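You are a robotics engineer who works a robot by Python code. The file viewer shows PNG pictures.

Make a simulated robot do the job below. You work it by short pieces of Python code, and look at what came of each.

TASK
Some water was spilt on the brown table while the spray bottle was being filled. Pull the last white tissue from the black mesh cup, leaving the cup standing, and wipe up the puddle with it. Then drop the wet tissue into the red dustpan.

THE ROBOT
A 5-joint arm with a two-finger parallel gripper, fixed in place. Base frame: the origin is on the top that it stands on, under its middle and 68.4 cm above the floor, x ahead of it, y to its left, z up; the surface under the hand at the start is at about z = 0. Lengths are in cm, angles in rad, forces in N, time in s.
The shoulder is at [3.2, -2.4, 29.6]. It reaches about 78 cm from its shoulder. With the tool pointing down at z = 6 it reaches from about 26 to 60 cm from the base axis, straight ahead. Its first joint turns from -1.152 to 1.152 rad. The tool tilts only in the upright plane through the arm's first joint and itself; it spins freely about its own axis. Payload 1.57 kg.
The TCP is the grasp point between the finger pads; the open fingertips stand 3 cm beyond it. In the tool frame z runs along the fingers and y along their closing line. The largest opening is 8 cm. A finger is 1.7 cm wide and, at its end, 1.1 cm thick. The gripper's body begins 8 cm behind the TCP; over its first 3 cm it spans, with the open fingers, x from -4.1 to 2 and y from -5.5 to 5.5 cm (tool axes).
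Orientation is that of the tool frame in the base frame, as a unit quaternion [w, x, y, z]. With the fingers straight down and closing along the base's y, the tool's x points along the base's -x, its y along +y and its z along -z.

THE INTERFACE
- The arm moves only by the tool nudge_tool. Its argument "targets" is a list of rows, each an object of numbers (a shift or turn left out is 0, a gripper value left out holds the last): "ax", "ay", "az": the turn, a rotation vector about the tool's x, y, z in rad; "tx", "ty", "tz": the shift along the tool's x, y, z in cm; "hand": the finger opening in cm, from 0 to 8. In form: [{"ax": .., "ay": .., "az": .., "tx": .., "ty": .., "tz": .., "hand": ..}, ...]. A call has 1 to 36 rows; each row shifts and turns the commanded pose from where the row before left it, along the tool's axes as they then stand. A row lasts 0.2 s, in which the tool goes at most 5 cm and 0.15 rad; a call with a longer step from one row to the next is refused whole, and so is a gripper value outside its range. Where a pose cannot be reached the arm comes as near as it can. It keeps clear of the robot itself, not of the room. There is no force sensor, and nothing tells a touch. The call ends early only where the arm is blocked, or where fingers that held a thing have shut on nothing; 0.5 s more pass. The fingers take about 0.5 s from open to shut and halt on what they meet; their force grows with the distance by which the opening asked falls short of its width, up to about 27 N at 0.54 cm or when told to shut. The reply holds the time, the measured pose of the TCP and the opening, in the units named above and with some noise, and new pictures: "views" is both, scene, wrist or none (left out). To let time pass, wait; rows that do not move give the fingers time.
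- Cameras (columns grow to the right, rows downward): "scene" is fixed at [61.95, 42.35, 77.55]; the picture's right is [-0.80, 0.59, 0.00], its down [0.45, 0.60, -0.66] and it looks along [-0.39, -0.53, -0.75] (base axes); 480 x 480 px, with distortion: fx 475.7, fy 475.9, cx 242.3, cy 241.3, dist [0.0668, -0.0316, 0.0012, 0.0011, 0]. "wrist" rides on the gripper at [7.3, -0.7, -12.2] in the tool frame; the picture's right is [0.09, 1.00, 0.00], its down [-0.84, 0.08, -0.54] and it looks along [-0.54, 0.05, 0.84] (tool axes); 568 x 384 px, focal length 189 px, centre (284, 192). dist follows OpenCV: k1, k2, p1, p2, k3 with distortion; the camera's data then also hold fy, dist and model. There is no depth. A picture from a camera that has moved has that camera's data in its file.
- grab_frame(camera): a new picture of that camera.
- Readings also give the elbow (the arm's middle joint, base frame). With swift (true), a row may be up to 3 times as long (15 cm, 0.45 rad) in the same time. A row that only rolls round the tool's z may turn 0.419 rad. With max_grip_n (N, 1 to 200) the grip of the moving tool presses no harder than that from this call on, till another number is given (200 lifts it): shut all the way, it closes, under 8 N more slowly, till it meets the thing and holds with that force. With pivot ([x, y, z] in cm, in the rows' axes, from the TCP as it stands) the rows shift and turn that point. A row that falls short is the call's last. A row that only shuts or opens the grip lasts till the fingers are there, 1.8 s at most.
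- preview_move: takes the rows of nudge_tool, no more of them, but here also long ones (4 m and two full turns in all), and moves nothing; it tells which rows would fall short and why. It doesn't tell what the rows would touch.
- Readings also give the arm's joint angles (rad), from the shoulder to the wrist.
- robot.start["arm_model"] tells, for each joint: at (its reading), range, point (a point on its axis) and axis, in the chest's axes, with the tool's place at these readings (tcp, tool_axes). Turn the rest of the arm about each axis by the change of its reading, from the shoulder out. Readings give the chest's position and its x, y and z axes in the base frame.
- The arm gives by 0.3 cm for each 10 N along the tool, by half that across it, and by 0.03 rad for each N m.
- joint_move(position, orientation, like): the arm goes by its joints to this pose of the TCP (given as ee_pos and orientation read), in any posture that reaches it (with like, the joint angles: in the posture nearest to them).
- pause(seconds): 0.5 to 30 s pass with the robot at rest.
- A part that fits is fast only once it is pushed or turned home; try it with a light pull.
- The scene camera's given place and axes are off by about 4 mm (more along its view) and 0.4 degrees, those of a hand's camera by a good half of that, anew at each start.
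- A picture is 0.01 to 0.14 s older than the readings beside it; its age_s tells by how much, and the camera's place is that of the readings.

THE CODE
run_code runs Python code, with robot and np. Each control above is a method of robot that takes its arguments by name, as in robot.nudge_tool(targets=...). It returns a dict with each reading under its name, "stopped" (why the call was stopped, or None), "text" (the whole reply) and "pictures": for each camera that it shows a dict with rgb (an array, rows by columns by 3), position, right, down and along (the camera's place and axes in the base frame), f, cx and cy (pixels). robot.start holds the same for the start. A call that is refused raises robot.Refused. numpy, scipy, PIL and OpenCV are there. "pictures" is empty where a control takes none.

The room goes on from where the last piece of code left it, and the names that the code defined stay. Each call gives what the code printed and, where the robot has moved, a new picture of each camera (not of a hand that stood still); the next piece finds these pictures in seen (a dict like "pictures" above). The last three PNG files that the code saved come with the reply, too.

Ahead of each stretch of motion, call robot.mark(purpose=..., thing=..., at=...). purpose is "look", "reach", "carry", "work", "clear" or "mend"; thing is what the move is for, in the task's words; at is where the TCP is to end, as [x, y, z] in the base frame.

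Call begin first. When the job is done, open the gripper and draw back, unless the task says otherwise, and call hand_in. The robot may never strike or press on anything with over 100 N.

Request:
begin()

```text
The code runs in /workdir/runs/start0.
t: 0.0
ee_pos: [28.28, -21.65, 27.69]
orientation: [0.0, 0.0, 1.0, 0.001]
opening: 7.99
joint angles: [0.653, -0.016, 0.0, 1.871, 0.0, 1.286, -0.653]
elbow: [5.28, -3.76, 55.78]
chest position: [0.05, 0.03, 29.55]
chest axes: [[1.0, 0.0, 0.0], [0.0, 1.0, 0.0], [0.0, 0.0, 1.0]]
at 0 s; pictures: scene, wrist
```

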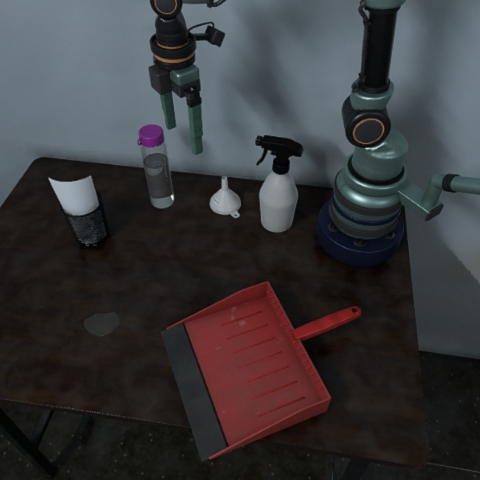

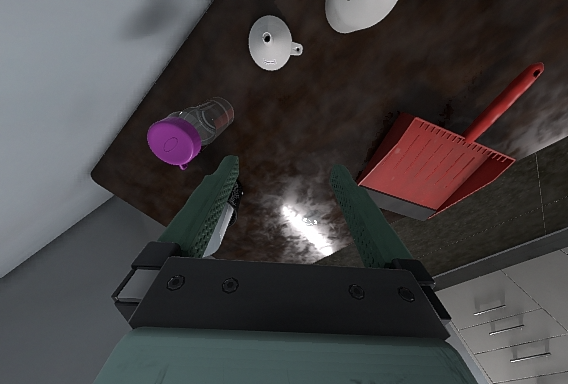

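```python
import cv2, json
from PIL import Image
s=robot.start
for k,v in s.items():
    if k!='pictures': print(k, v)
for c,p in s['pictures'].items():
    print(c,{k:(v if k!='rgb' else v.shape) for k,v in p.items()})
def crop(img,x0,y0,x1,y1,sc,name,gain=1.0,gamma=1.0):
    a=img[y0:y1,x0:x1].astype(np.float32)/255
    a=np.clip(a*gain,0,1)**gamma
    a=cv2.resize((a*255).astype(np.uint8),None,fx=sc,fy=sc,interpolation=cv2.INTER_CUBIC)
    Image.fromarray(a).save(name)
sc=s['pictures']['scene']['rgb']
crop(sc,0,0,480,480,2,'a.png',gamma=0.65)
crop(sc,30,160,140,260,9,'b.png',gamma=0.65)
crop(s['pictures']['wrist']['rgb'],0,0,568,384,2,'c.png',gamma=0.7)
```

```text
stopped None
text t: 0.0
ee_pos: [28.28, -21.65, 27.69]
orientation: [0.0, 0.0, 1.0, 0.001]
opening: 7.99
joint angles: [0.653, -0.016, 0.0, 1.871, 0.0, 1.286, -0.653]
elbow: [5.28, -3.76, 55.78]
chest position: [0.05, 0.03, 29.55]
chest axes: [[1.0, 0.0, 0.0], [0.0, 1.0, 0.0], [0.0, 0.0, 1.0]]
t 0.0
ee_pos [28.28, -21.65, 27.69]
orientation [0.0, 0.0, 1.0, 0.001]
opening 7.99
joint angles [0.653, -0.016, 0.0, 1.871, 0.0, 1.286, -0.653]
elbow [5.28, -3.76, 55.78]
chest position [0.05, 0.03, 29.55]
chest axes [[1.0, 0.0, 0.0], [0.0, 1.0, 0.0], [0.0, 0.0, 1.0]]
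arm_model {'at': [0.65345, -0.01623, 0.0, 1.87099, -0.00017, 1.28666, -0.65328], 'range': [[-1.11701, 1.11701], [-1.46608, 2.05949], [0.0, 0.0], [0.03491, 2.56563], [0.0, 0.0], [-1.8675, 2.16421], [-3.00197, 3.00197]], 'point': [[0.0, 0.0, -10.6], [3.18, -2.43, 0.0], [3.08, -2.36, 7.73], [4.74, -3.63, 25.8], [12.64, -9.68, 25.38], [28.32, -21.68, 19.61], [28.32, -21.68, 13.61]], 'axis': [[0.0, 0.0, -1.0], [0.6079, 0.794, 0.0], [0.0, 0.0, 0.0], [0.6079, 0.794, 0.0], [0.0, 0.0, 0.0], [0.6079, 0.794, 0.0], [0.0001, -0.0001, -1.0]], 'slides': [False, False, False, False, False, False, False], 'tcp': [28.32, -21.68, -1.89], 'tool_axes': [[-1.0, 0.0002, -0.0001], [0.0002, 1.0, -0.0001], [0.0001, -0.0001, -1.0]]}
scene {'position': array([61.95, 42.35, 77.55]), 'right': array([-0.8039,  0.5947,  0.    ]), 'down': array([ 0.4456,  0.6023, -0.6623]), 'along': array([-0.3939, -0.5325, -0.7492]), 'f': 475.7, 'cx': 242.3, 'cy': 241.3, 'fy': 475.9, 'dist': array([ 0.0668, -0.0316,  0.0012,  0.0011,  0.    ]), 'model': 'radial', 'age_s': 0.1, 'rgb': (480, 480, 3)}
wrist {'position': array([ 21.1 , -22.46,  39.86]), 'right': array([-9.250e-02,  9.957e-01,  2.000e-04]), 'down': array([0.8373, 0.0777, 0.5413]), 'along': array([ 0.5389,  0.0502, -0.8408]), 'f': 188.7, 'cx': 284.0, 'cy': 192.0, 'age_s': 0.047, 'rgb': (384, 568, 3)}
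at 0 s; pictures: a.png, b.png, c.png
```

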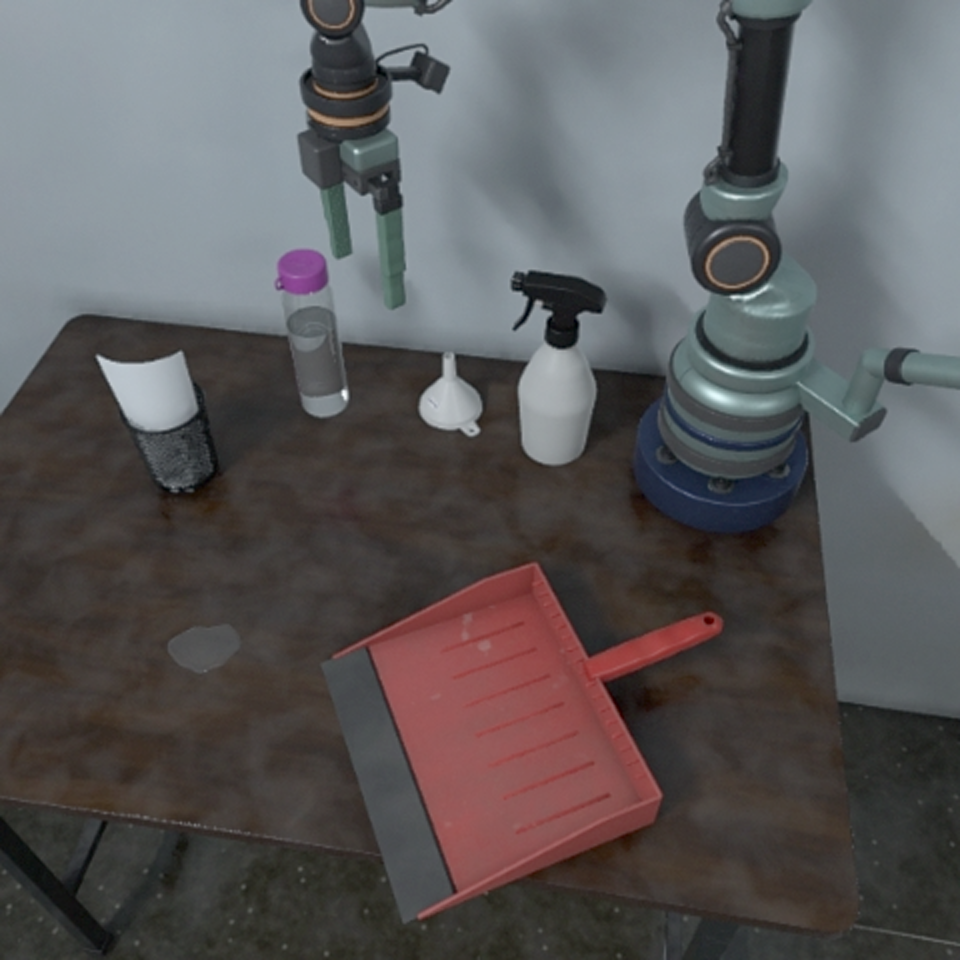

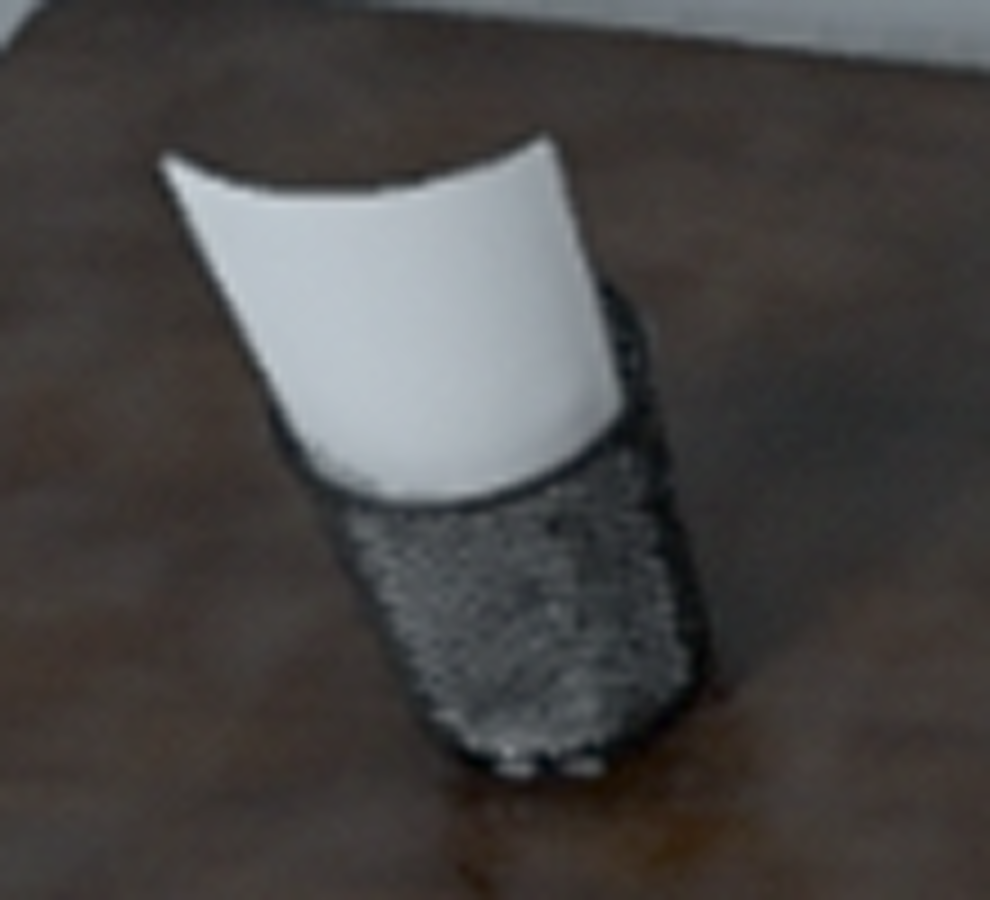

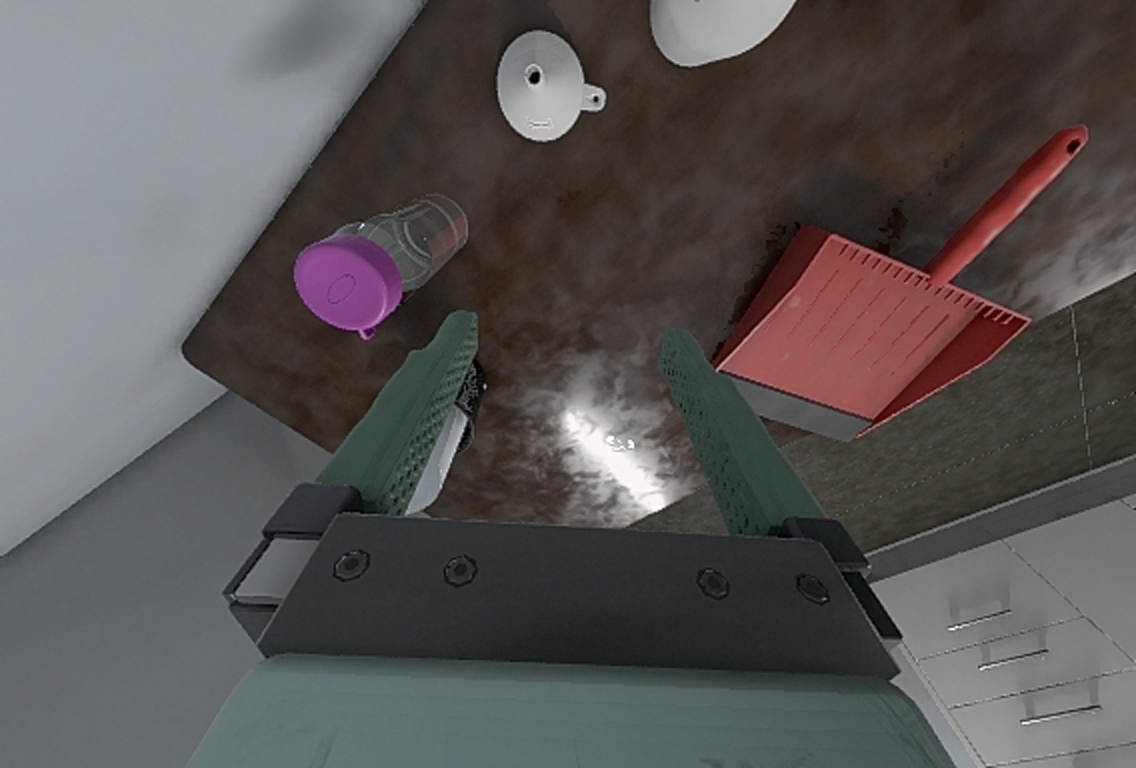

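```python
from scipy.spatial.transform import Rotation as Rot
def ray(p,u,v):
    if 'dist' in p:
        K=np.array([[p['f'],0,p['cx']],[0,p.get('fy',p['f']),p['cy']],[0,0,1]])
        x,y=cv2.undistortPoints(np.array([[[u,v]]],float),K,np.array(p['dist']))[0,0]
    else:
        x=(u-p['cx'])/p['f'];y=(v-p['cy'])/p['f']
    d=x*np.array(p['right'])+y*np.array(p['down'])+np.array(p['along'])
    return np.array(p['position']),d/np.linalg.norm(d)
def onz(p,u,v,z=0):
    o,d=ray(p,u,v);return o+d*(z-o[2])/d[2]
def proj(p,P):
    P=np.atleast_2d(np.array(P,float))-p['position']
    c=np.stack([P@p['right'],P@p['down'],P@p['along']],1)
    K=np.array([[p['f'],0,p['cx']],[0,p.get('fy',p['f']),p['cy']],[0,0,1]])
    return cv2.projectPoints(c,np.zeros(3),np.zeros(3),K,np.array(p.get('dist',np.zeros(5)),float))[0][:,0]
def tri(*rs):
    A=np.zeros((3,3));b=np.zeros(3)
    for o,d in rs:
        M=np.eye(3)-np.outer(d,d);A+=M;b+=M@o
    P=np.linalg.solve(A,b)
    return P,[np.linalg.norm(np.cross(P-o,d)) for o,d in rs]
def avg(cam,n=8):
    fr=[robot.grab_frame(camera=cam)['pictures'][cam] for i in range(n)]
    p=dict(fr[-1]);p['rgb']=np.mean([f['rgb'].astype(float) for f in fr],0).astype(np.uint8)
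    return p
np.set_printoptions(precision=2,suppress=True)
S0=avg('scene');W0=avg('wrist')
crop(S0['rgb'],30,160,140,260,9,'a.png',gamma=0.55)
crop(S0['rgb'],65,290,145,360,10,'b.png',gamma=0.6)
crop(W0['rgb'],180,160,340,280,6,'c.png',gamma=0.7)
for n,(u,v) in dict(pud=(102,324),pl=(84,324),pr=(120,321),pt=(108,312),pb=(101,335),cupfront=(91,246),pan1=(161,331),pan2=(203,461),bottle=(162,201),funnel=(225,203),spray=(277,222)).items():
    print(n,onz(S0,u,v))
```

```text
pud [ 54.63 -11.8    0.  ]
pl [ 57.3  -13.81   0.  ]
pr [ 51.65 -10.38   0.  ]
pt [ 52.56 -13.56   0.  ]
pb [55.79 -9.76  0.  ]
cupfront [ 48.07 -31.01   0.  ]
pan1 [46.55 -3.89 -0.  ]
pan2 [52.69 19.69  0.  ]
bottle [ 28.82 -34.14   0.  ]
funnel [ 17.32 -24.8    0.  ]
spray [ 11.43 -12.79   0.  ]
at 0 s; pictures: a.png, b.png, c.png
```

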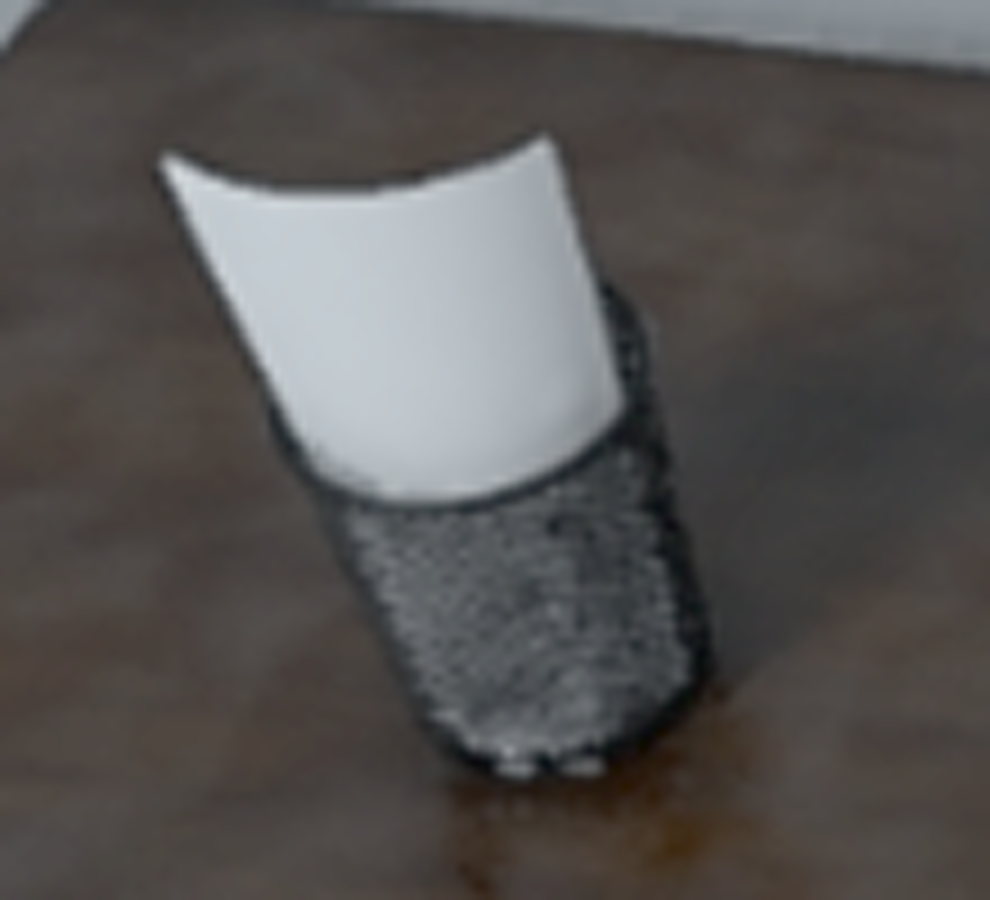

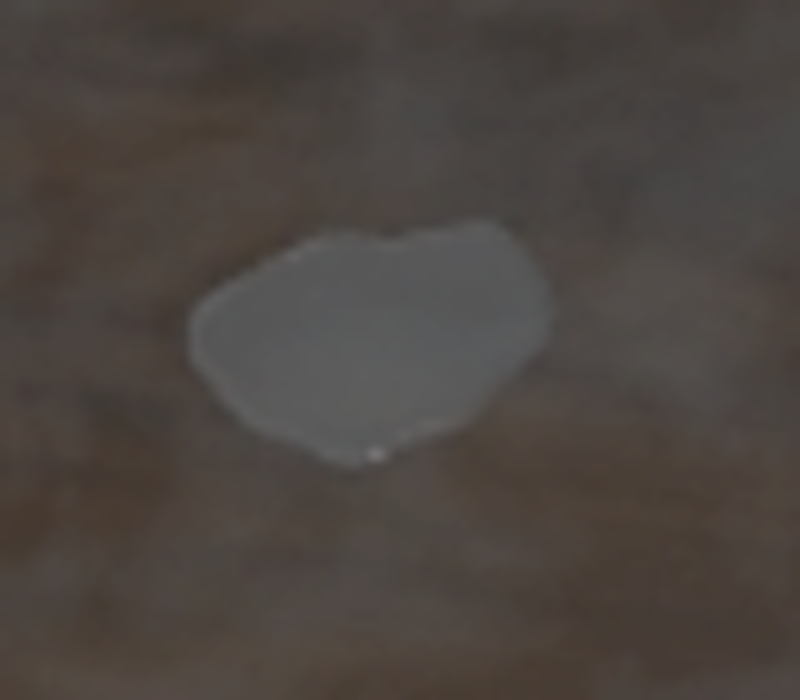

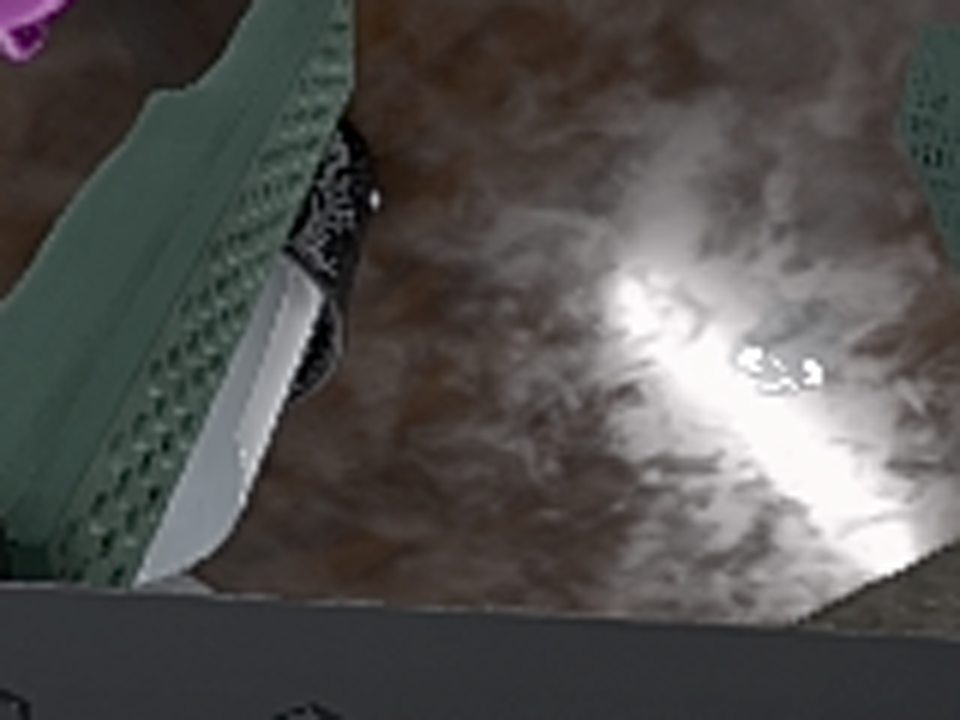

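```python
from scipy.optimize import least_squares
def un(pts,x0,y0,s): return [((a+.5)/s-.5+x0,(b+.5)/s-.5+y0) for a,b in pts]
base=un([(425,725),(470,772),(520,787),(580,785),(650,757),(700,710),(715,660)],30,160,9)
rim=un([(277,420),(310,478),(370,505),(430,510),(500,497),(570,468),(625,425),(648,370),(638,318),(605,284)],30,160,9)
def res(q):
    cx,cy,r0,r1,h=q
    return [np.linalg.norm(onz(S0,*p,0)[:2]-[cx,cy])-r0 for p in base]+[np.linalg.norm(onz(S0,*p,h)[:2]-[cx,cy])-r1 for p in rim]
r=least_squares(res,[47,-34,3.3,4,10]);print(r.x,r.fun)
top=un([(162,153),(240,186),(340,195),(450,177),(550,135)],30,160,9)
for z in [14,16,17,18,19,20]:
    print(z,[onz(S0,*p,z)[:2] for p in top])
print([onz(S0,*p,r.x[4]) for p in un([(622,408),(300,455)],30,160,9)])
# table height check by triangulation
print('funnel tip',tri(ray(S0,224.5,178),ray(W0,267,38)))
print('pan hole',tri(ray(S0,354.5,310.5),ray(W0,536.5,73)))
print('pan corner',tri(ray(S0,203,460),ray(W0,423,221)))
print('cap',tri(ray(S0,151,132),ray(W0,170.5,144)))
print('pan back top corners',tri(ray(S0,268,281.5),ray(W0,416.5,117)),tri(ray(S0,330.5,398),ray(W0,515,160)))
```

```text
[ 46.41 -33.67   3.45   4.07  10.07] [ 0.02 -0.03 -0.01  0.03 -0.    0.   -0.01 -0.02  0.02  0.03  0.02 -0.06
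 -0.03  0.06 -0.01 -0.01  0.01]
14 [array([ 49.62, -39.99]), array([ 48.67, -37.93]), array([ 47.03, -36.36]), array([ 44.85, -35.51]), array([ 42.47, -35.53])]
16 [array([ 50.01, -37.4 ]), array([ 49.09, -35.4 ]), array([ 47.5 , -33.89]), array([ 45.39, -33.06]), array([ 43.08, -33.08])]
17 [array([ 50.2, -36.1]), array([ 49.3 , -34.14]), array([ 47.74, -32.65]), array([ 45.66, -31.83]), array([ 43.39, -31.85])]
18 [array([ 50.4 , -34.81]), array([ 49.51, -32.88]), array([ 47.97, -31.41]), array([ 45.92, -30.61]), array([ 43.69, -30.63])]
19 [array([ 50.59, -33.51]), array([ 49.72, -31.61]), array([ 48.21, -30.17]), array([ 46.19, -29.38]), array([ 44. , -29.4])]
20 [array([ 50.79, -32.22]), array([ 49.93, -30.35]), array([ 48.44, -28.93]), array([ 46.46, -28.16]), array([ 44.31, -28.18])]
[array([ 43.96, -30.77,  10.07]), array([ 50.29, -33.57,  10.07])]
funnel tip (array([ 17.45, -24.91,   7.63]), [np.float64(0.26882094940923573), np.float64(0.26882094940923656)])
pan hole (array([17.81, 16.27,  5.54]), [np.float64(0.008076571704459615), np.float64(0.008076571704442741)])
pan corner (array([52.65, 19.52, -0.08]), [np.float64(0.05795734176273503), np.float64(0.057957341762720736)])
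cap (array([ 28.82, -33.98,  19.61]), [np.float64(0.2441108210052421), np.float64(0.2441108210052577)])
pan back top corners (array([25.77,  1.58,  4.58]), [np.float64(0.05233035597327565), np.float64(0.052330355973275004)]) (array([31.9 , 25.17,  4.48]), [np.float64(0.04842585202386384), np.float64(0.04842585202386022)])
at 0 s; pictures: none, as the robot has not moved
```

```python
CUP=r.x.copy()
def overlay(p,box,sc,curves,name,gamma=0.65):
    x0,y0,x1,y1=box
    a=(p['rgb'][y0:y1,x0:x1].astype(np.float32)/255)**gamma
    a=cv2.resize((a*255).astype(np.uint8),None,fx=sc,fy=sc,interpolation=cv2.INTER_CUBIC).copy()
    for P,col in curves:
        uv=(proj(p,P)-[x0,y0]+.5)*sc-.5
        if len(uv)>1: cv2.polylines(a,[uv.round().astype(np.int32)],False,col,1,cv2.LINE_AA)
        else: cv2.circle(a,tuple(int(t) for t in uv[0]),4,col,1)
    Image.fromarray(a).save(name)
def circ(cx,cy,r,z):
    t=np.linspace(0,2*np.pi,60);return np.stack([cx+r*np.cos(t),cy+r*np.sin(t),z+0*t],1)
cur=[(circ(*CUP[:2],CUP[2],0),(255,255,0)),(circ(*CUP[:2],CUP[3],CUP[4]),(255,255,0))]
for z,col in [(14,(255,0,255)),(15,(255,128,0)),(16,(255,0,0)),(17,(0,255,0)),(18,(0,0,255)),(19,(0,255,255))]:
    cur.append((np.array([onz(S0,*p,z) for p in top]),col))
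overlay(W0,(160,160,280,290),8,cur,'a.png')
```

```text
at 0 s; pictures: a.png
```

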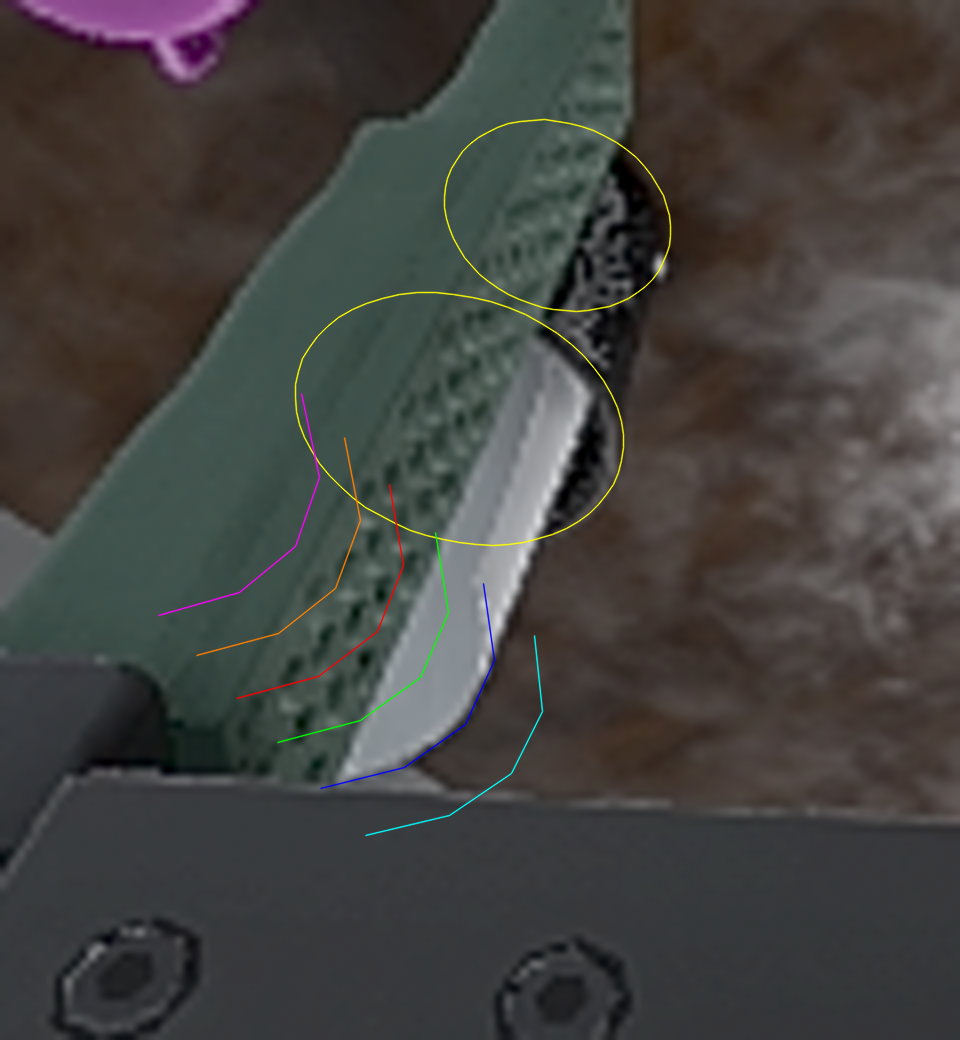

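```python
D=np.diag([-1.,1,-1])
def Rof(P,th,ps):
    return Rot.from_euler('z',np.arctan2(P[1],P[0])).as_matrix()@Rot.from_euler('y',-th).as_matrix()@D@Rot.from_euler('z',ps).as_matrix()
CMD=dict(P=np.array([28.32,-21.68,27.70]),th=0.,ps=-0.6533,hand=8.)
def mkrows(way):
    P=CMD['P'];R=Rof(P,CMD['th'],CMD['ps']);rows=[]
    for Q,th,ps,h in way:
        Q=np.array(Q,float);R2=Rof(Q,th,ps)
        t=R.T@(Q-P);a=Rot.from_matrix(R.T@R2).as_rotvec()
        row=dict(tx=float(t[0]),ty=float(t[1]),tz=float(t[2]),ax=float(a[0]),ay=float(a[1]),az=float(a[2]))
        if h is not None: row['hand']=float(h)
        rows.append(row);P,R=Q,R2
    return rows
def go(way,views='none',**kw):
    rep=robot.nudge_tool(targets=mkrows(way),views=views,**kw)
    Q,th,ps,h=way[-1]
    CMD.update(P=np.array(Q,float),th=th,ps=ps)
    if h is not None: CMD['hand']=h
    q=rep['orientation'];Rm=Rot.from_quat([q[1],q[2],q[3],q[0]]).as_matrix()
    print(rep['text']);print('stopped',rep['stopped'],'err',np.array(rep['ee_pos'])-Q,Rot.from_matrix(Rof(Q,th,ps).T@Rm).as_rotvec()*100)
    return rep
def ease(n):
    t=np.arange(1,n+1)/n;return t*t*(3-2*t)
def bez(pts,s):
    pts=[np.array(p,float) for p in pts]
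    while len(pts)>1: pts=[a+(b-a)*s for a,b in zip(pts[:-1],pts[1:])]
    return pts[0]
def path(ctrl,n,th=None,ps=None,hand=None):
    th=CMD['th'] if th is None else th;ps=CMD['ps'] if ps is None else ps
    return [(bez([CMD['P']]+list(ctrl),s),CMD['th']+(th-CMD['th'])*s,CMD['ps']+(ps-CMD['ps'])*s,None if hand is None else CMD['hand']+(hand-CMD['hand'])*s) for s in ease(n)]
TH=0.15
G=np.array([47.93,-31.42,16.3])
PS=np.arctan2(G[1],G[0])-np.radians(58-90)
pre=G-Rof(G,TH,PS)[:,2]*7.0
print(pre,PS)
w=path([[42,-27.8,28],pre],12,TH,PS)
w=[(a,b,c,5.5 if i>=4 else None) for i,(a,b,c,d) in enumerate(w)]
full=w+[(G,TH,PS,None),(G+[0,0,6],TH,PS,None),(G+[0,0,13],TH,PS,None)]
print(robot.preview_move(targets=mkrows(full))['text'])
for uv in [(0,400),(100,414),(190,429),(420,466)]: print(onz(S0,*uv))
```

```text
[ 47.06 -30.85  23.22] -0.02175408836694892
every row is in reach
[74.29 -8.5   0.  ]
[62.2   3.61  0.  ]
[51.75 14.46  0.  ]
[26.54 39.63  0.  ]
at 0 s; pictures: scene, wrist
```

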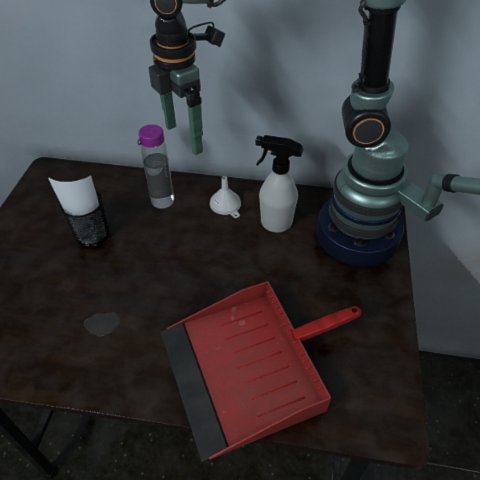

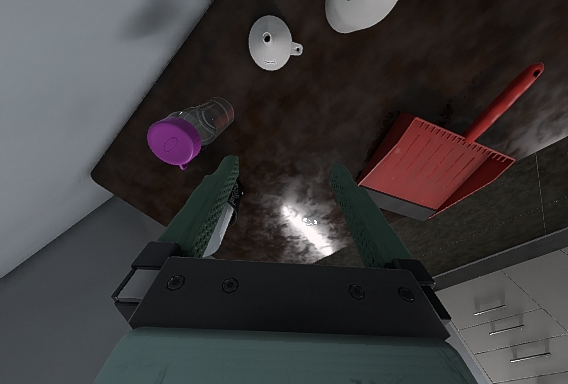

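```python
robot.mark(purpose='reach',thing='white tissue',at=[float(t) for t in G])
rep=go(w)
S1=avg('scene',5);W1=avg('wrist',5)
TOP=np.array([onz(S0,*p,18) for p in top])
cur=[(circ(*CUP[:2],CUP[2],0),(255,255,0)),(circ(*CUP[:2],CUP[3],CUP[4]),(255,255,0)),(TOP,(255,0,0)),(G[None],(0,255,0))]
overlay(W1,(190,90,380,260),5,cur,'a.png')
```

```text
t: 2.9
ee_pos: [47.15, -30.9, 23.21]
orientation: [0.072, 0.273, 0.959, -0.023]
opening: 5.48
joint angles: [0.579, 0.724, 0.0, 1.018, 0.0, 1.248, -0.024]
elbow: [19.21, -12.43, 47.27]
joints allow a turn about the tool's z of: [2.967, -2.967]
chest position: [0.05, 0.03, 29.55]
chest axes: [[1.0, 0.0, 0.0], [0.0, 1.0, 0.0], [0.0, 0.0, 1.0]]
stopped None err [ 0.09 -0.05 -0.01] [ 0.1  -0.13 -0.39]
at 3 s; pictures: scene, wrist, a.png
```

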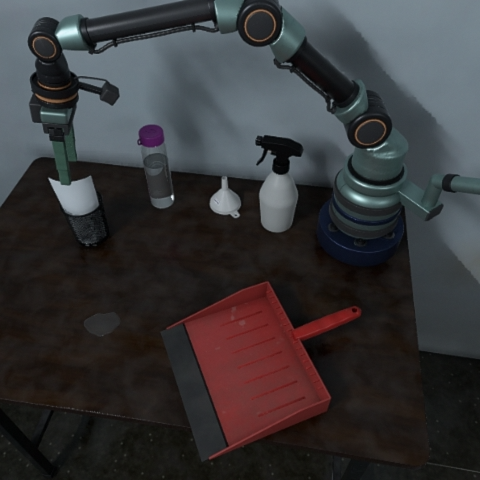

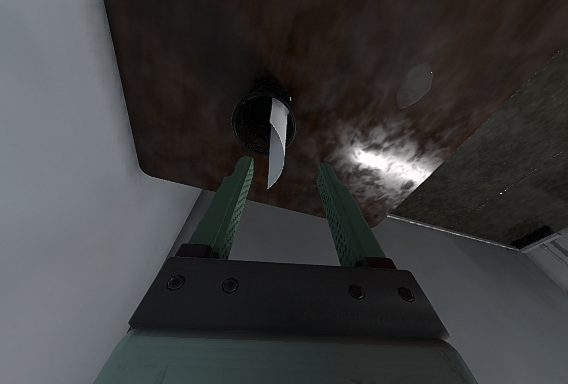

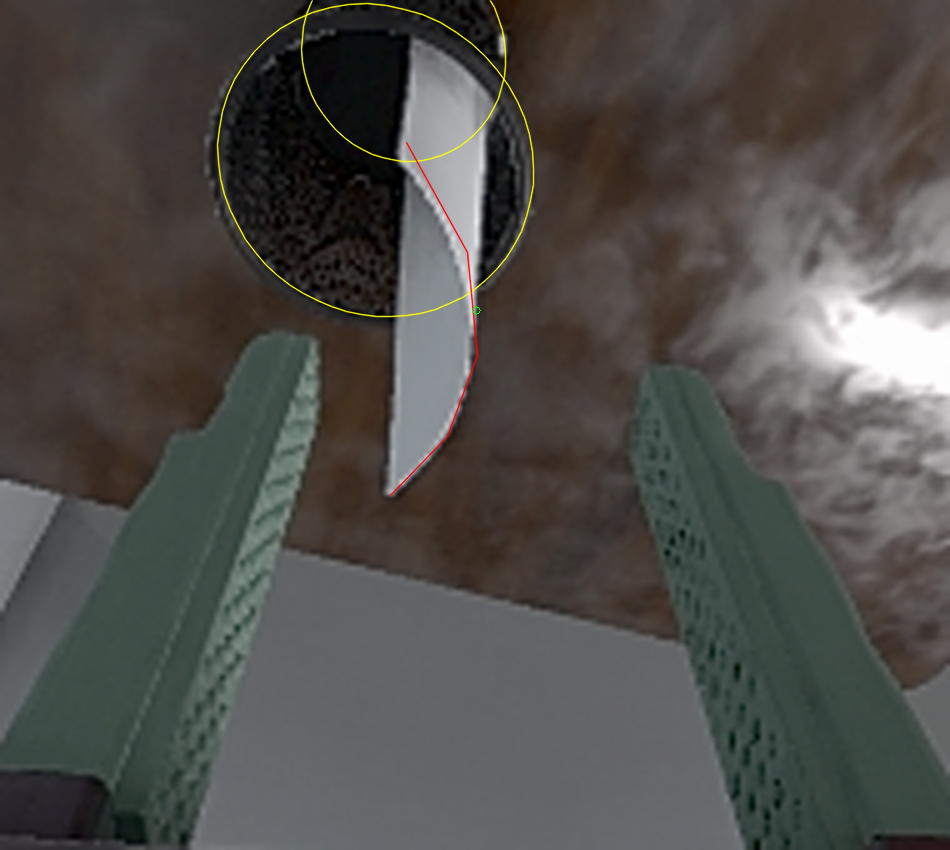

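```python
G=np.array([47.85,-31.50,16.5])
robot.mark(purpose='reach',thing='white tissue',at=[float(t) for t in G])
w=path([G],6)
w+= [(G,TH,PS,0.0)]
rep=go(w)
S2=avg('scene',5);W2=avg('wrist',5)
overlay(W2,(190,90,380,260),5,cur[:2],'a.png')
overlay(S2,(20,130,150,260),7,cur[:2],'b.png')
```

```text
t: 5.2
ee_pos: [47.89, -31.44, 16.57]
orientation: [0.071, 0.277, 0.958, -0.022]
opening: 0.2
joint angles: [0.583, 0.833, 0.0, 1.065, 0.0, 1.094, -0.017]
elbow: [20.71, -13.81, 45.19]
joints allow a turn about the tool's z of: [2.967, -2.967]
chest position: [0.05, 0.03, 29.55]
chest axes: [[1.0, 0.0, 0.0], [0.0, 1.0, 0.0], [0.0, 0.0, 1.0]]
stopped None err [0.04 0.06 0.07] [-0.01  0.12  0.25]
at 5 s; pictures: scene, wrist, a.png, b.png
```

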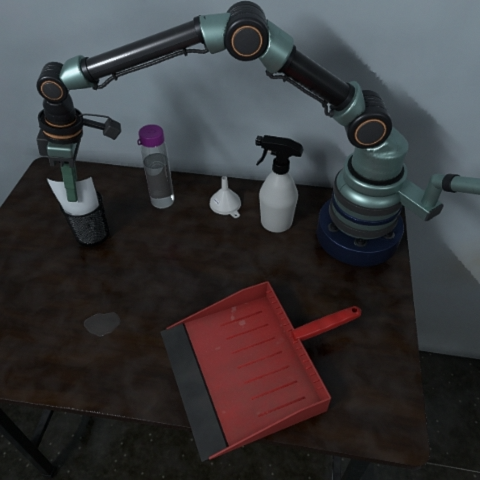

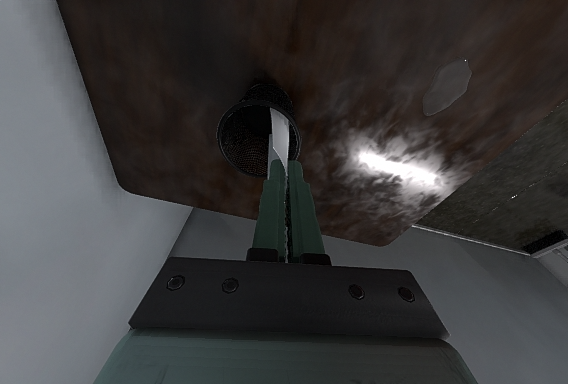

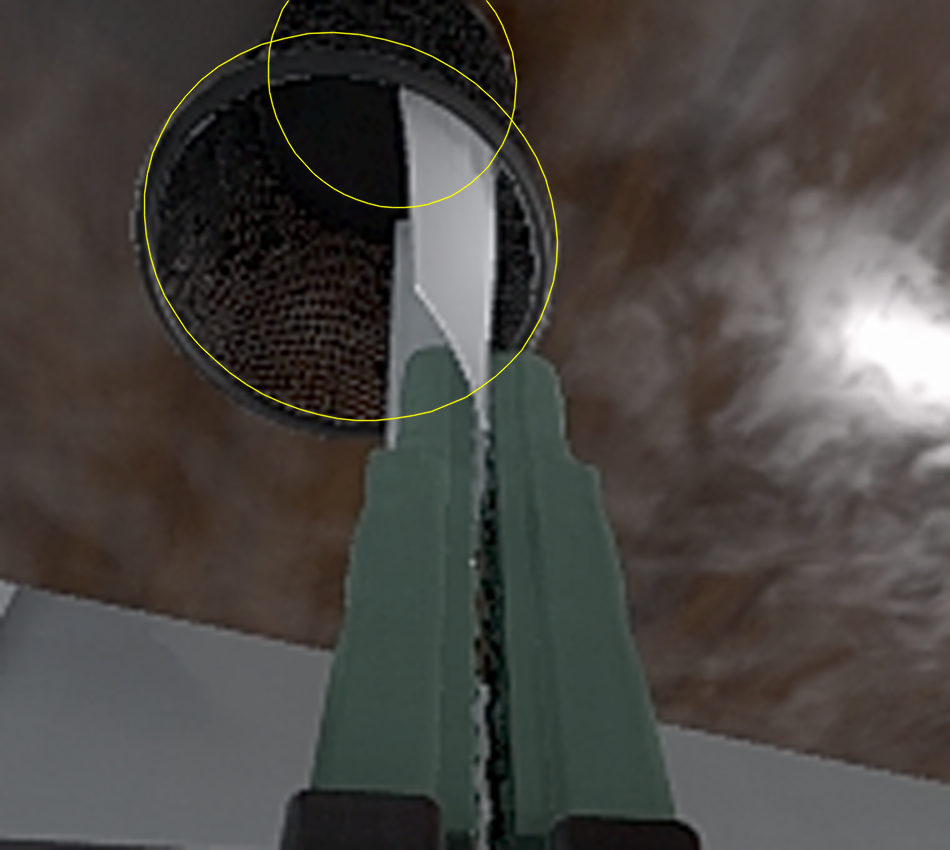

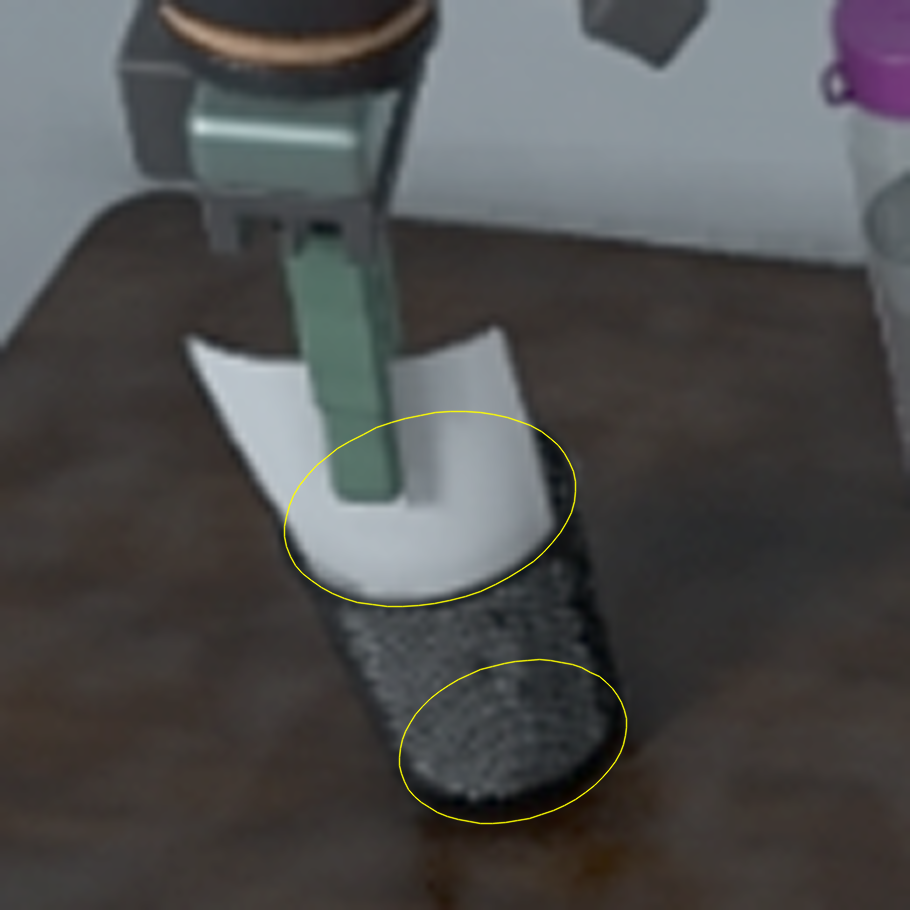

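```python
def side(ps,box,sc,name,gamma=0.5):
    x0,y0,x1,y1=box
    ims=[cv2.resize((((p['rgb'][y0:y1,x0:x1]/255.)**gamma)*255).astype(np.uint8),None,fx=sc,fy=sc,interpolation=cv2.INTER_CUBIC) for p in ps]
    Image.fromarray(np.hstack(ims)).save(name)
S2=avg('scene',8);W2=avg('wrist',8)
side([S1,S2],(45,165,120,255),9,'a.png')
side([W1,W2],(210,65,315,200),6,'b.png')
```

```text
at 5 s; pictures: a.png, b.png
```

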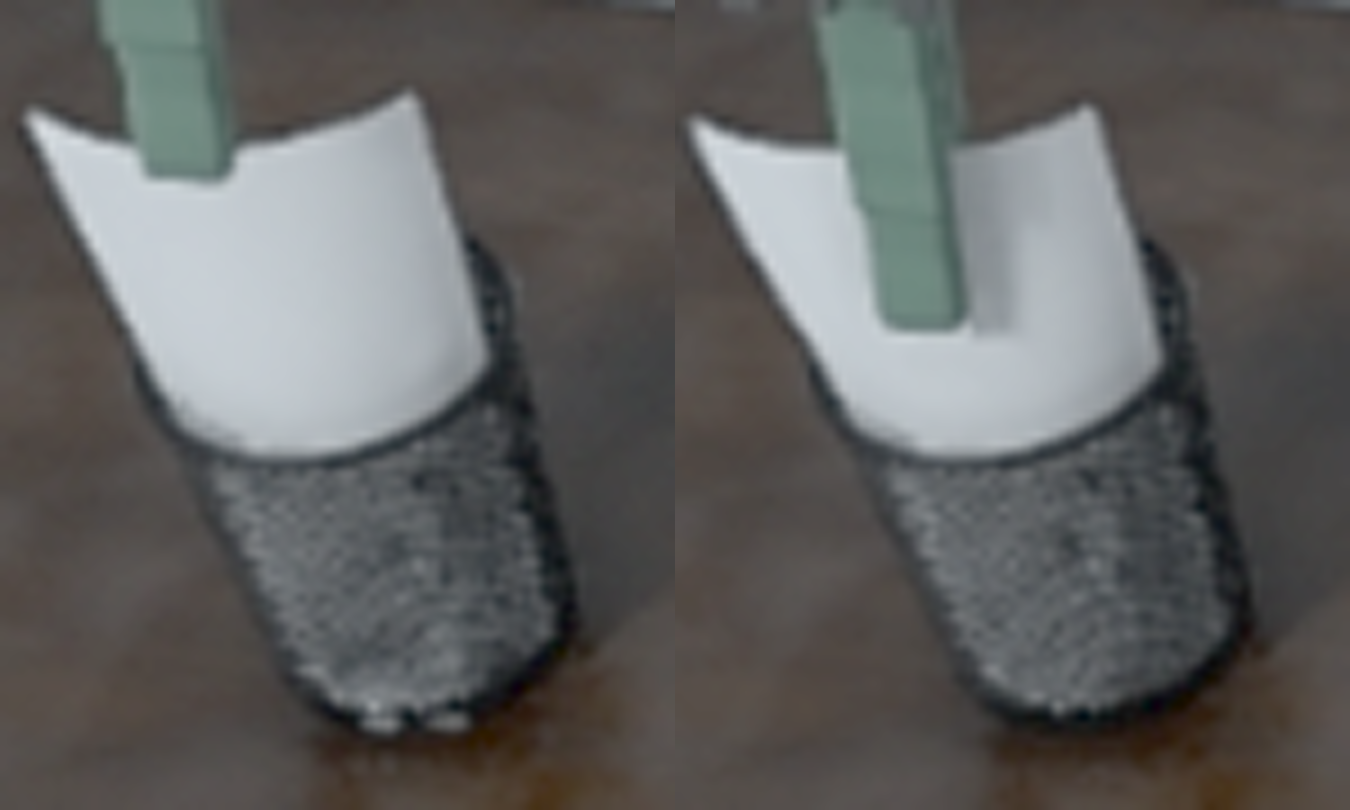

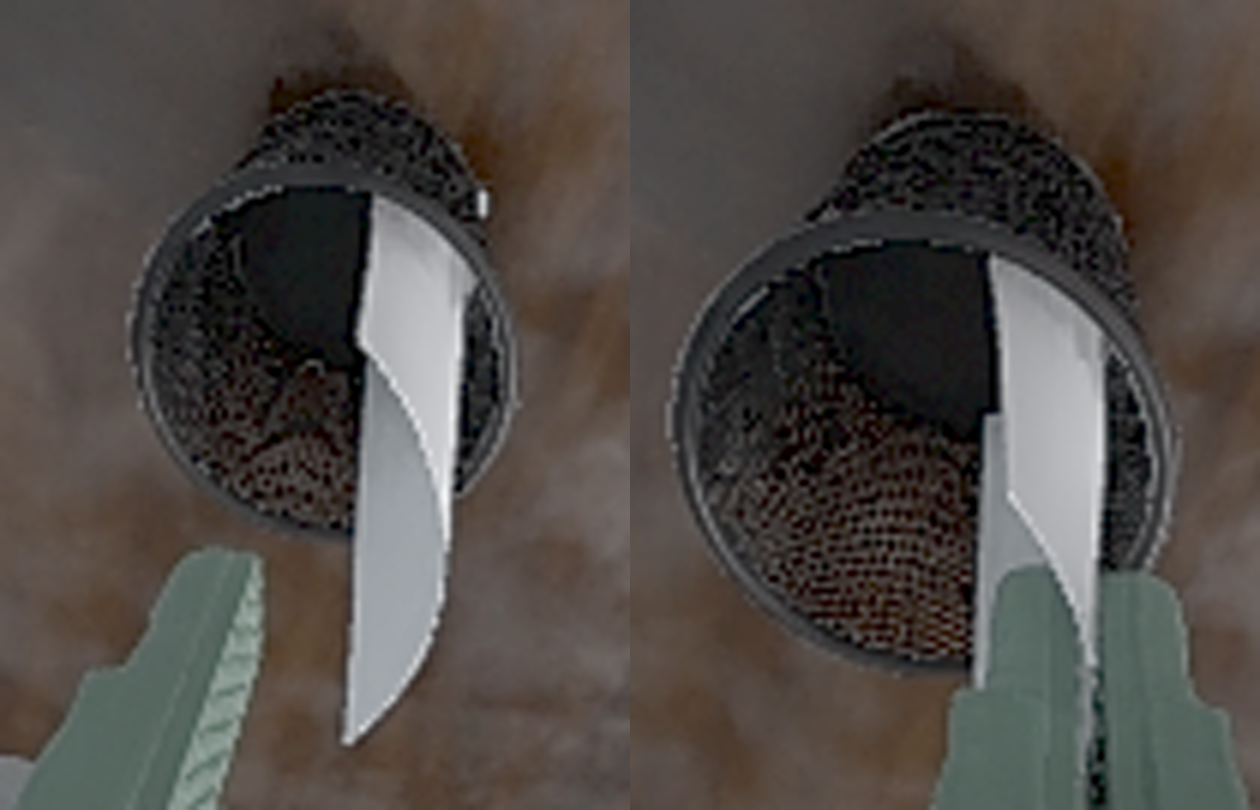

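```python
L=G+[-0.15,-0.25,13.0]
robot.mark(purpose='work',thing='white tissue (pull it from the black mesh cup)',at=[float(t) for t in L])
rep=go(path([L],11))
S3=avg('scene',5);W3=avg('wrist',5)
side([S2,S3],(10,100,130,260),6,'a.png')
side([W3],(210,65,340,220),6,'b.png')
```

```text
t: 7.8
ee_pos: [47.71, -31.88, 29.44]
orientation: [0.071, 0.277, 0.958, -0.022]
opening: 0.2
joint angles: [0.586, 0.801, 0.0, 0.682, 0.0, 1.506, -0.023]
elbow: [19.99, -13.34, 45.85]
joints allow a turn about the tool's z of: [2.967, -2.967]
chest position: [0.05, 0.03, 29.55]
chest axes: [[1.0, 0.0, 0.0], [0.0, 1.0, 0.0], [0.0, 0.0, 1.0]]
stopped None err [ 0.01 -0.13 -0.06] [-0.08  0.12 -0.25]
at 8 s; pictures: scene, wrist, a.png, b.png
```

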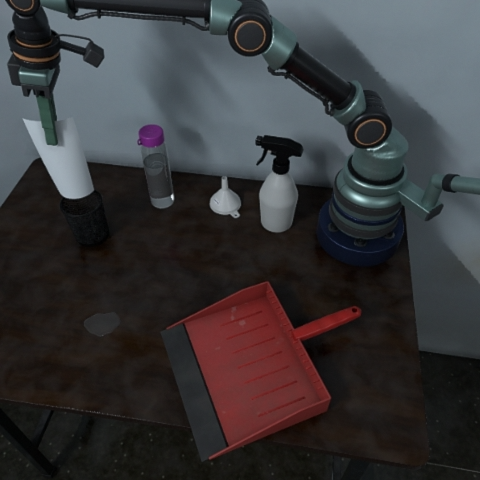

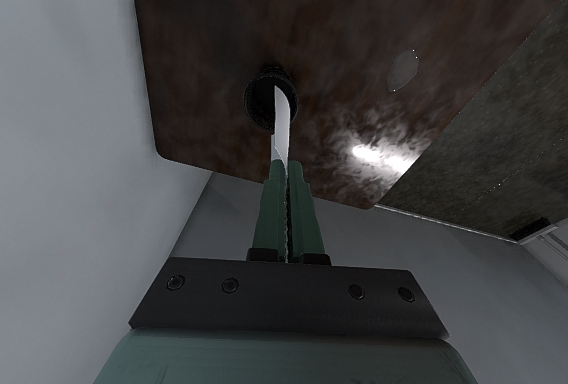

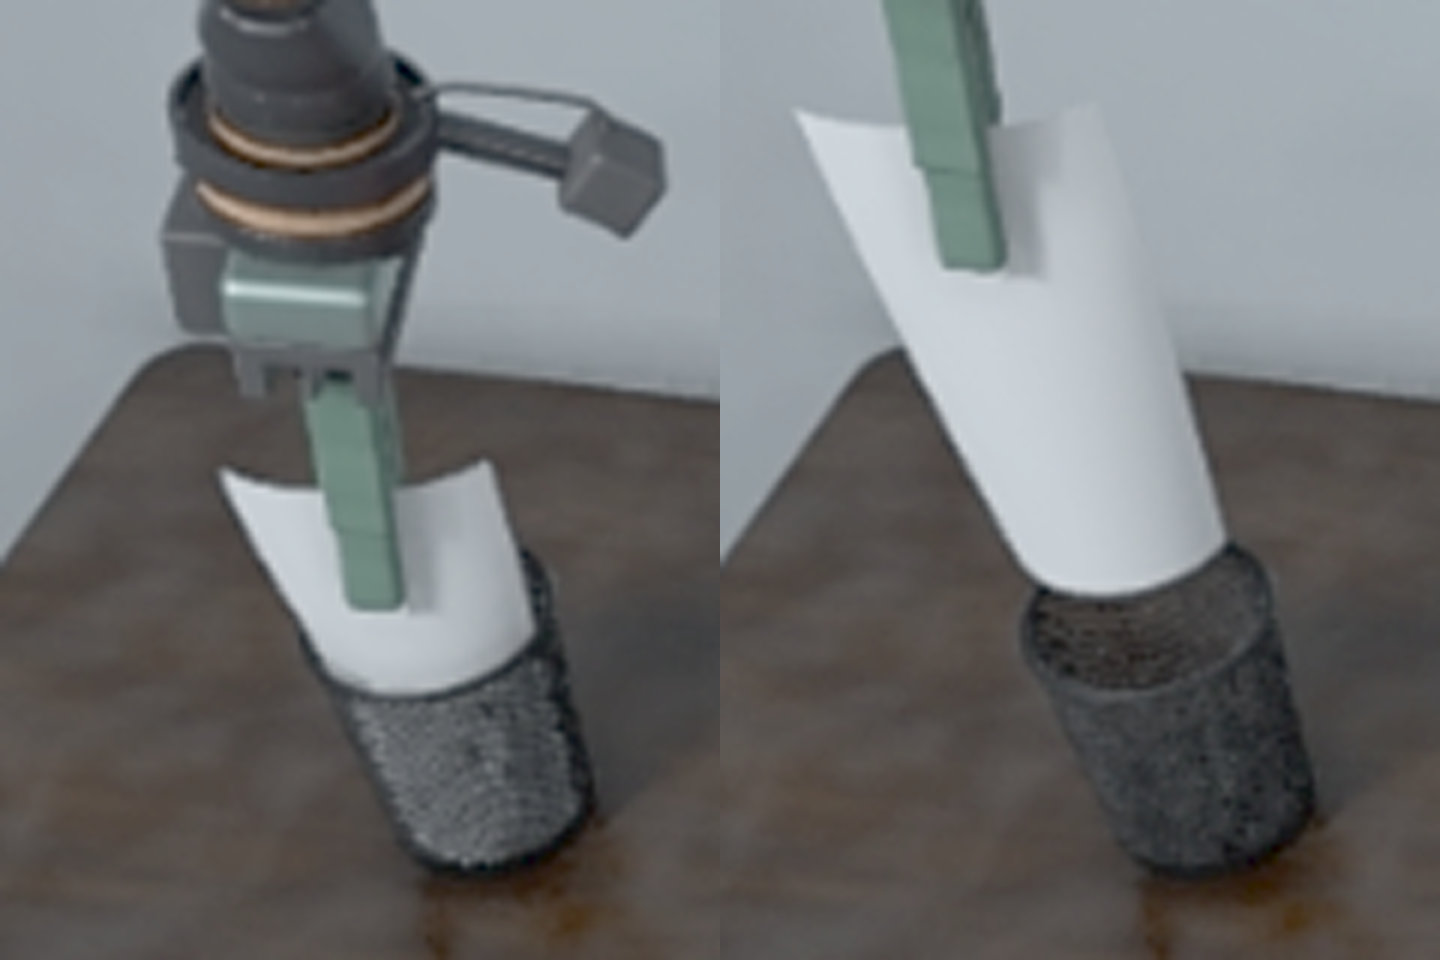

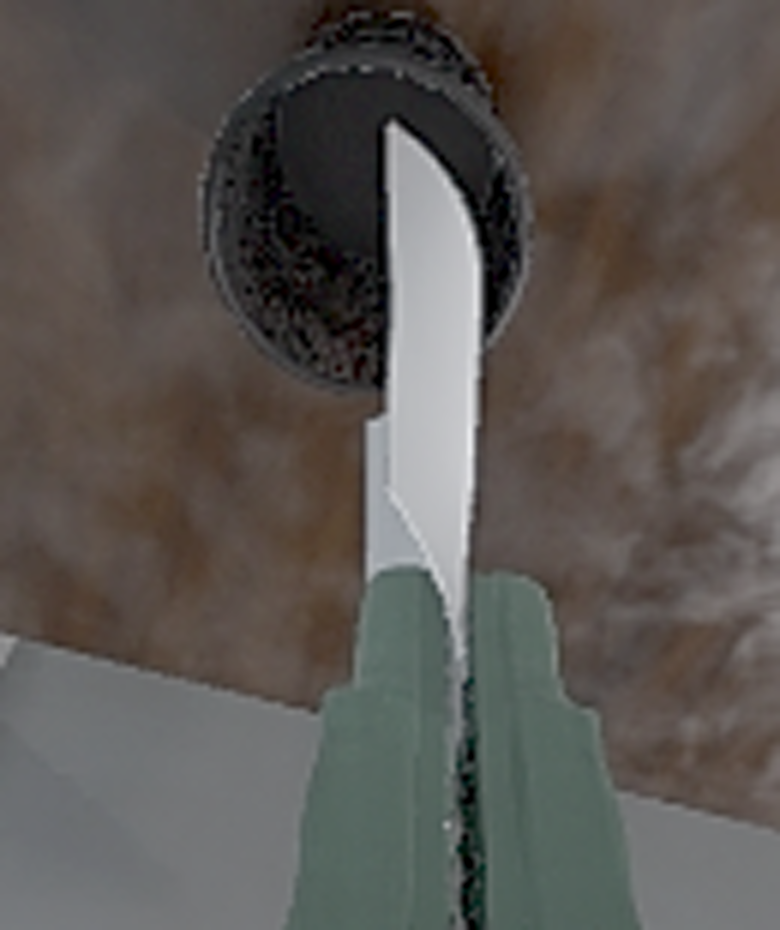

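```python
def ortho(p,x0=40,x1=70,y0=-32,y1=8,ppc=18,z=0,gamma=0.6,grid=True):
    # picture: right = +y, down = +x
    xs=x0+(np.arange(int((x1-x0)*ppc))+.5)/ppc;ys=y0+(np.arange(int((y1-y0)*ppc))+.5)/ppc
    X,Y=np.meshgrid(xs,ys,indexing='ij')
    uv=proj(p,np.stack([X.ravel(),Y.ravel(),0*X.ravel()+z],1)).reshape(*X.shape,2).astype(np.float32)
    a=cv2.remap((((p['rgb']/255.)**gamma)*255).astype(np.uint8),uv[...,0],uv[...,1],cv2.INTER_CUBIC)
    if grid:
        for x in range(int(np.ceil(x0/5)*5),int(x1)+1,5):
            for y in range(int(np.ceil(y0/5)*5),int(y1)+1,5):
                c=(int((y-y0)*ppc),int((x-x0)*ppc));cv2.circle(a,c,1,(255,255,0),-1)
                if x%10==0 and y%10==0: cv2.putText(a,f'{x},{y}',c,0,0.35,(255,255,0))
    return a
Image.fromarray(np.vstack([np.hstack([ortho(S0),ortho(W1)]),np.hstack([ortho(W2),ortho(W3)])])).save('a.png')
PUD=np.array([onz(S0,*p) for p in un([(188,330),(205,295),(265,262),(335,232),(390,238),(480,220),(520,240),(553,300),(540,345),(470,418),(410,445),(355,466),(250,425),(205,375)],65,290,10)])
print(PUD[:,:2]);c=PUD.mean(0);print(c)
for a in range(-60,121,15):
    d=np.array([np.cos(np.radians(a)),np.sin(np.radians(a)),0]);t=(PUD-c)@d;print(a,round(t.min(),1),round(t.max(),1))
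print('near bottom',tri(ray(S3,*un([(1228-720,540)],10,100,6)[0]),ray(W3,*un([(390,120)],210,65,6)[0])))
print('far bottom',tri(ray(S3,*un([(1012-720,555)],10,100,6)[0]),ray(W3,*un([(366,422)],210,65,6)[0])))
print('near top',tri(ray(S3,*un([(1095-720,102)],10,100,6)[0]),ray(W3,*un([(388,485)],210,65,6)[0])))
```

```text
[[ 57.27 -14.18]
 [ 56.7  -14.7 ]
 [ 55.49 -14.71]
 [ 54.15 -14.54]
 [ 53.37 -13.79]
 [ 51.83 -13.13]
 [ 51.42 -12.27]
 [ 51.52 -10.69]
 [ 52.16  -9.94]
 [ 53.9   -9.3 ]
 [ 55.03  -9.44]
 [ 56.03  -9.64]
 [ 57.2  -11.59]
 [ 57.42 -13.08]]
[ 54.54 -12.21   0.  ]
-60 -3.2 3.2
-45 -3.3 3.3
-30 -3.4 3.3
-15 -3.3 3.1
0 -3.1 2.9
15 -3.0 2.7
30 -2.8 2.6
45 -2.6 2.9
60 -2.2 3.0
75 -2.3 2.9
90 -2.5 2.9
105 -3.0 3.0
120 -3.2 3.2
near bottom (array([ 43.77, -31.58,  13.52]), [np.float64(0.10120734771584), np.float64(0.10120734771583337)])
far bottom (array([ 49.57, -35.52,  13.1 ]), [np.float64(0.045517809343808086), np.float64(0.04551780934379614)])
near top (array([ 43.78, -30.51,  30.82]), [np.float64(0.028513769582949527), np.float64(0.02851376958294449)])
at 8 s; pictures: a.png
```

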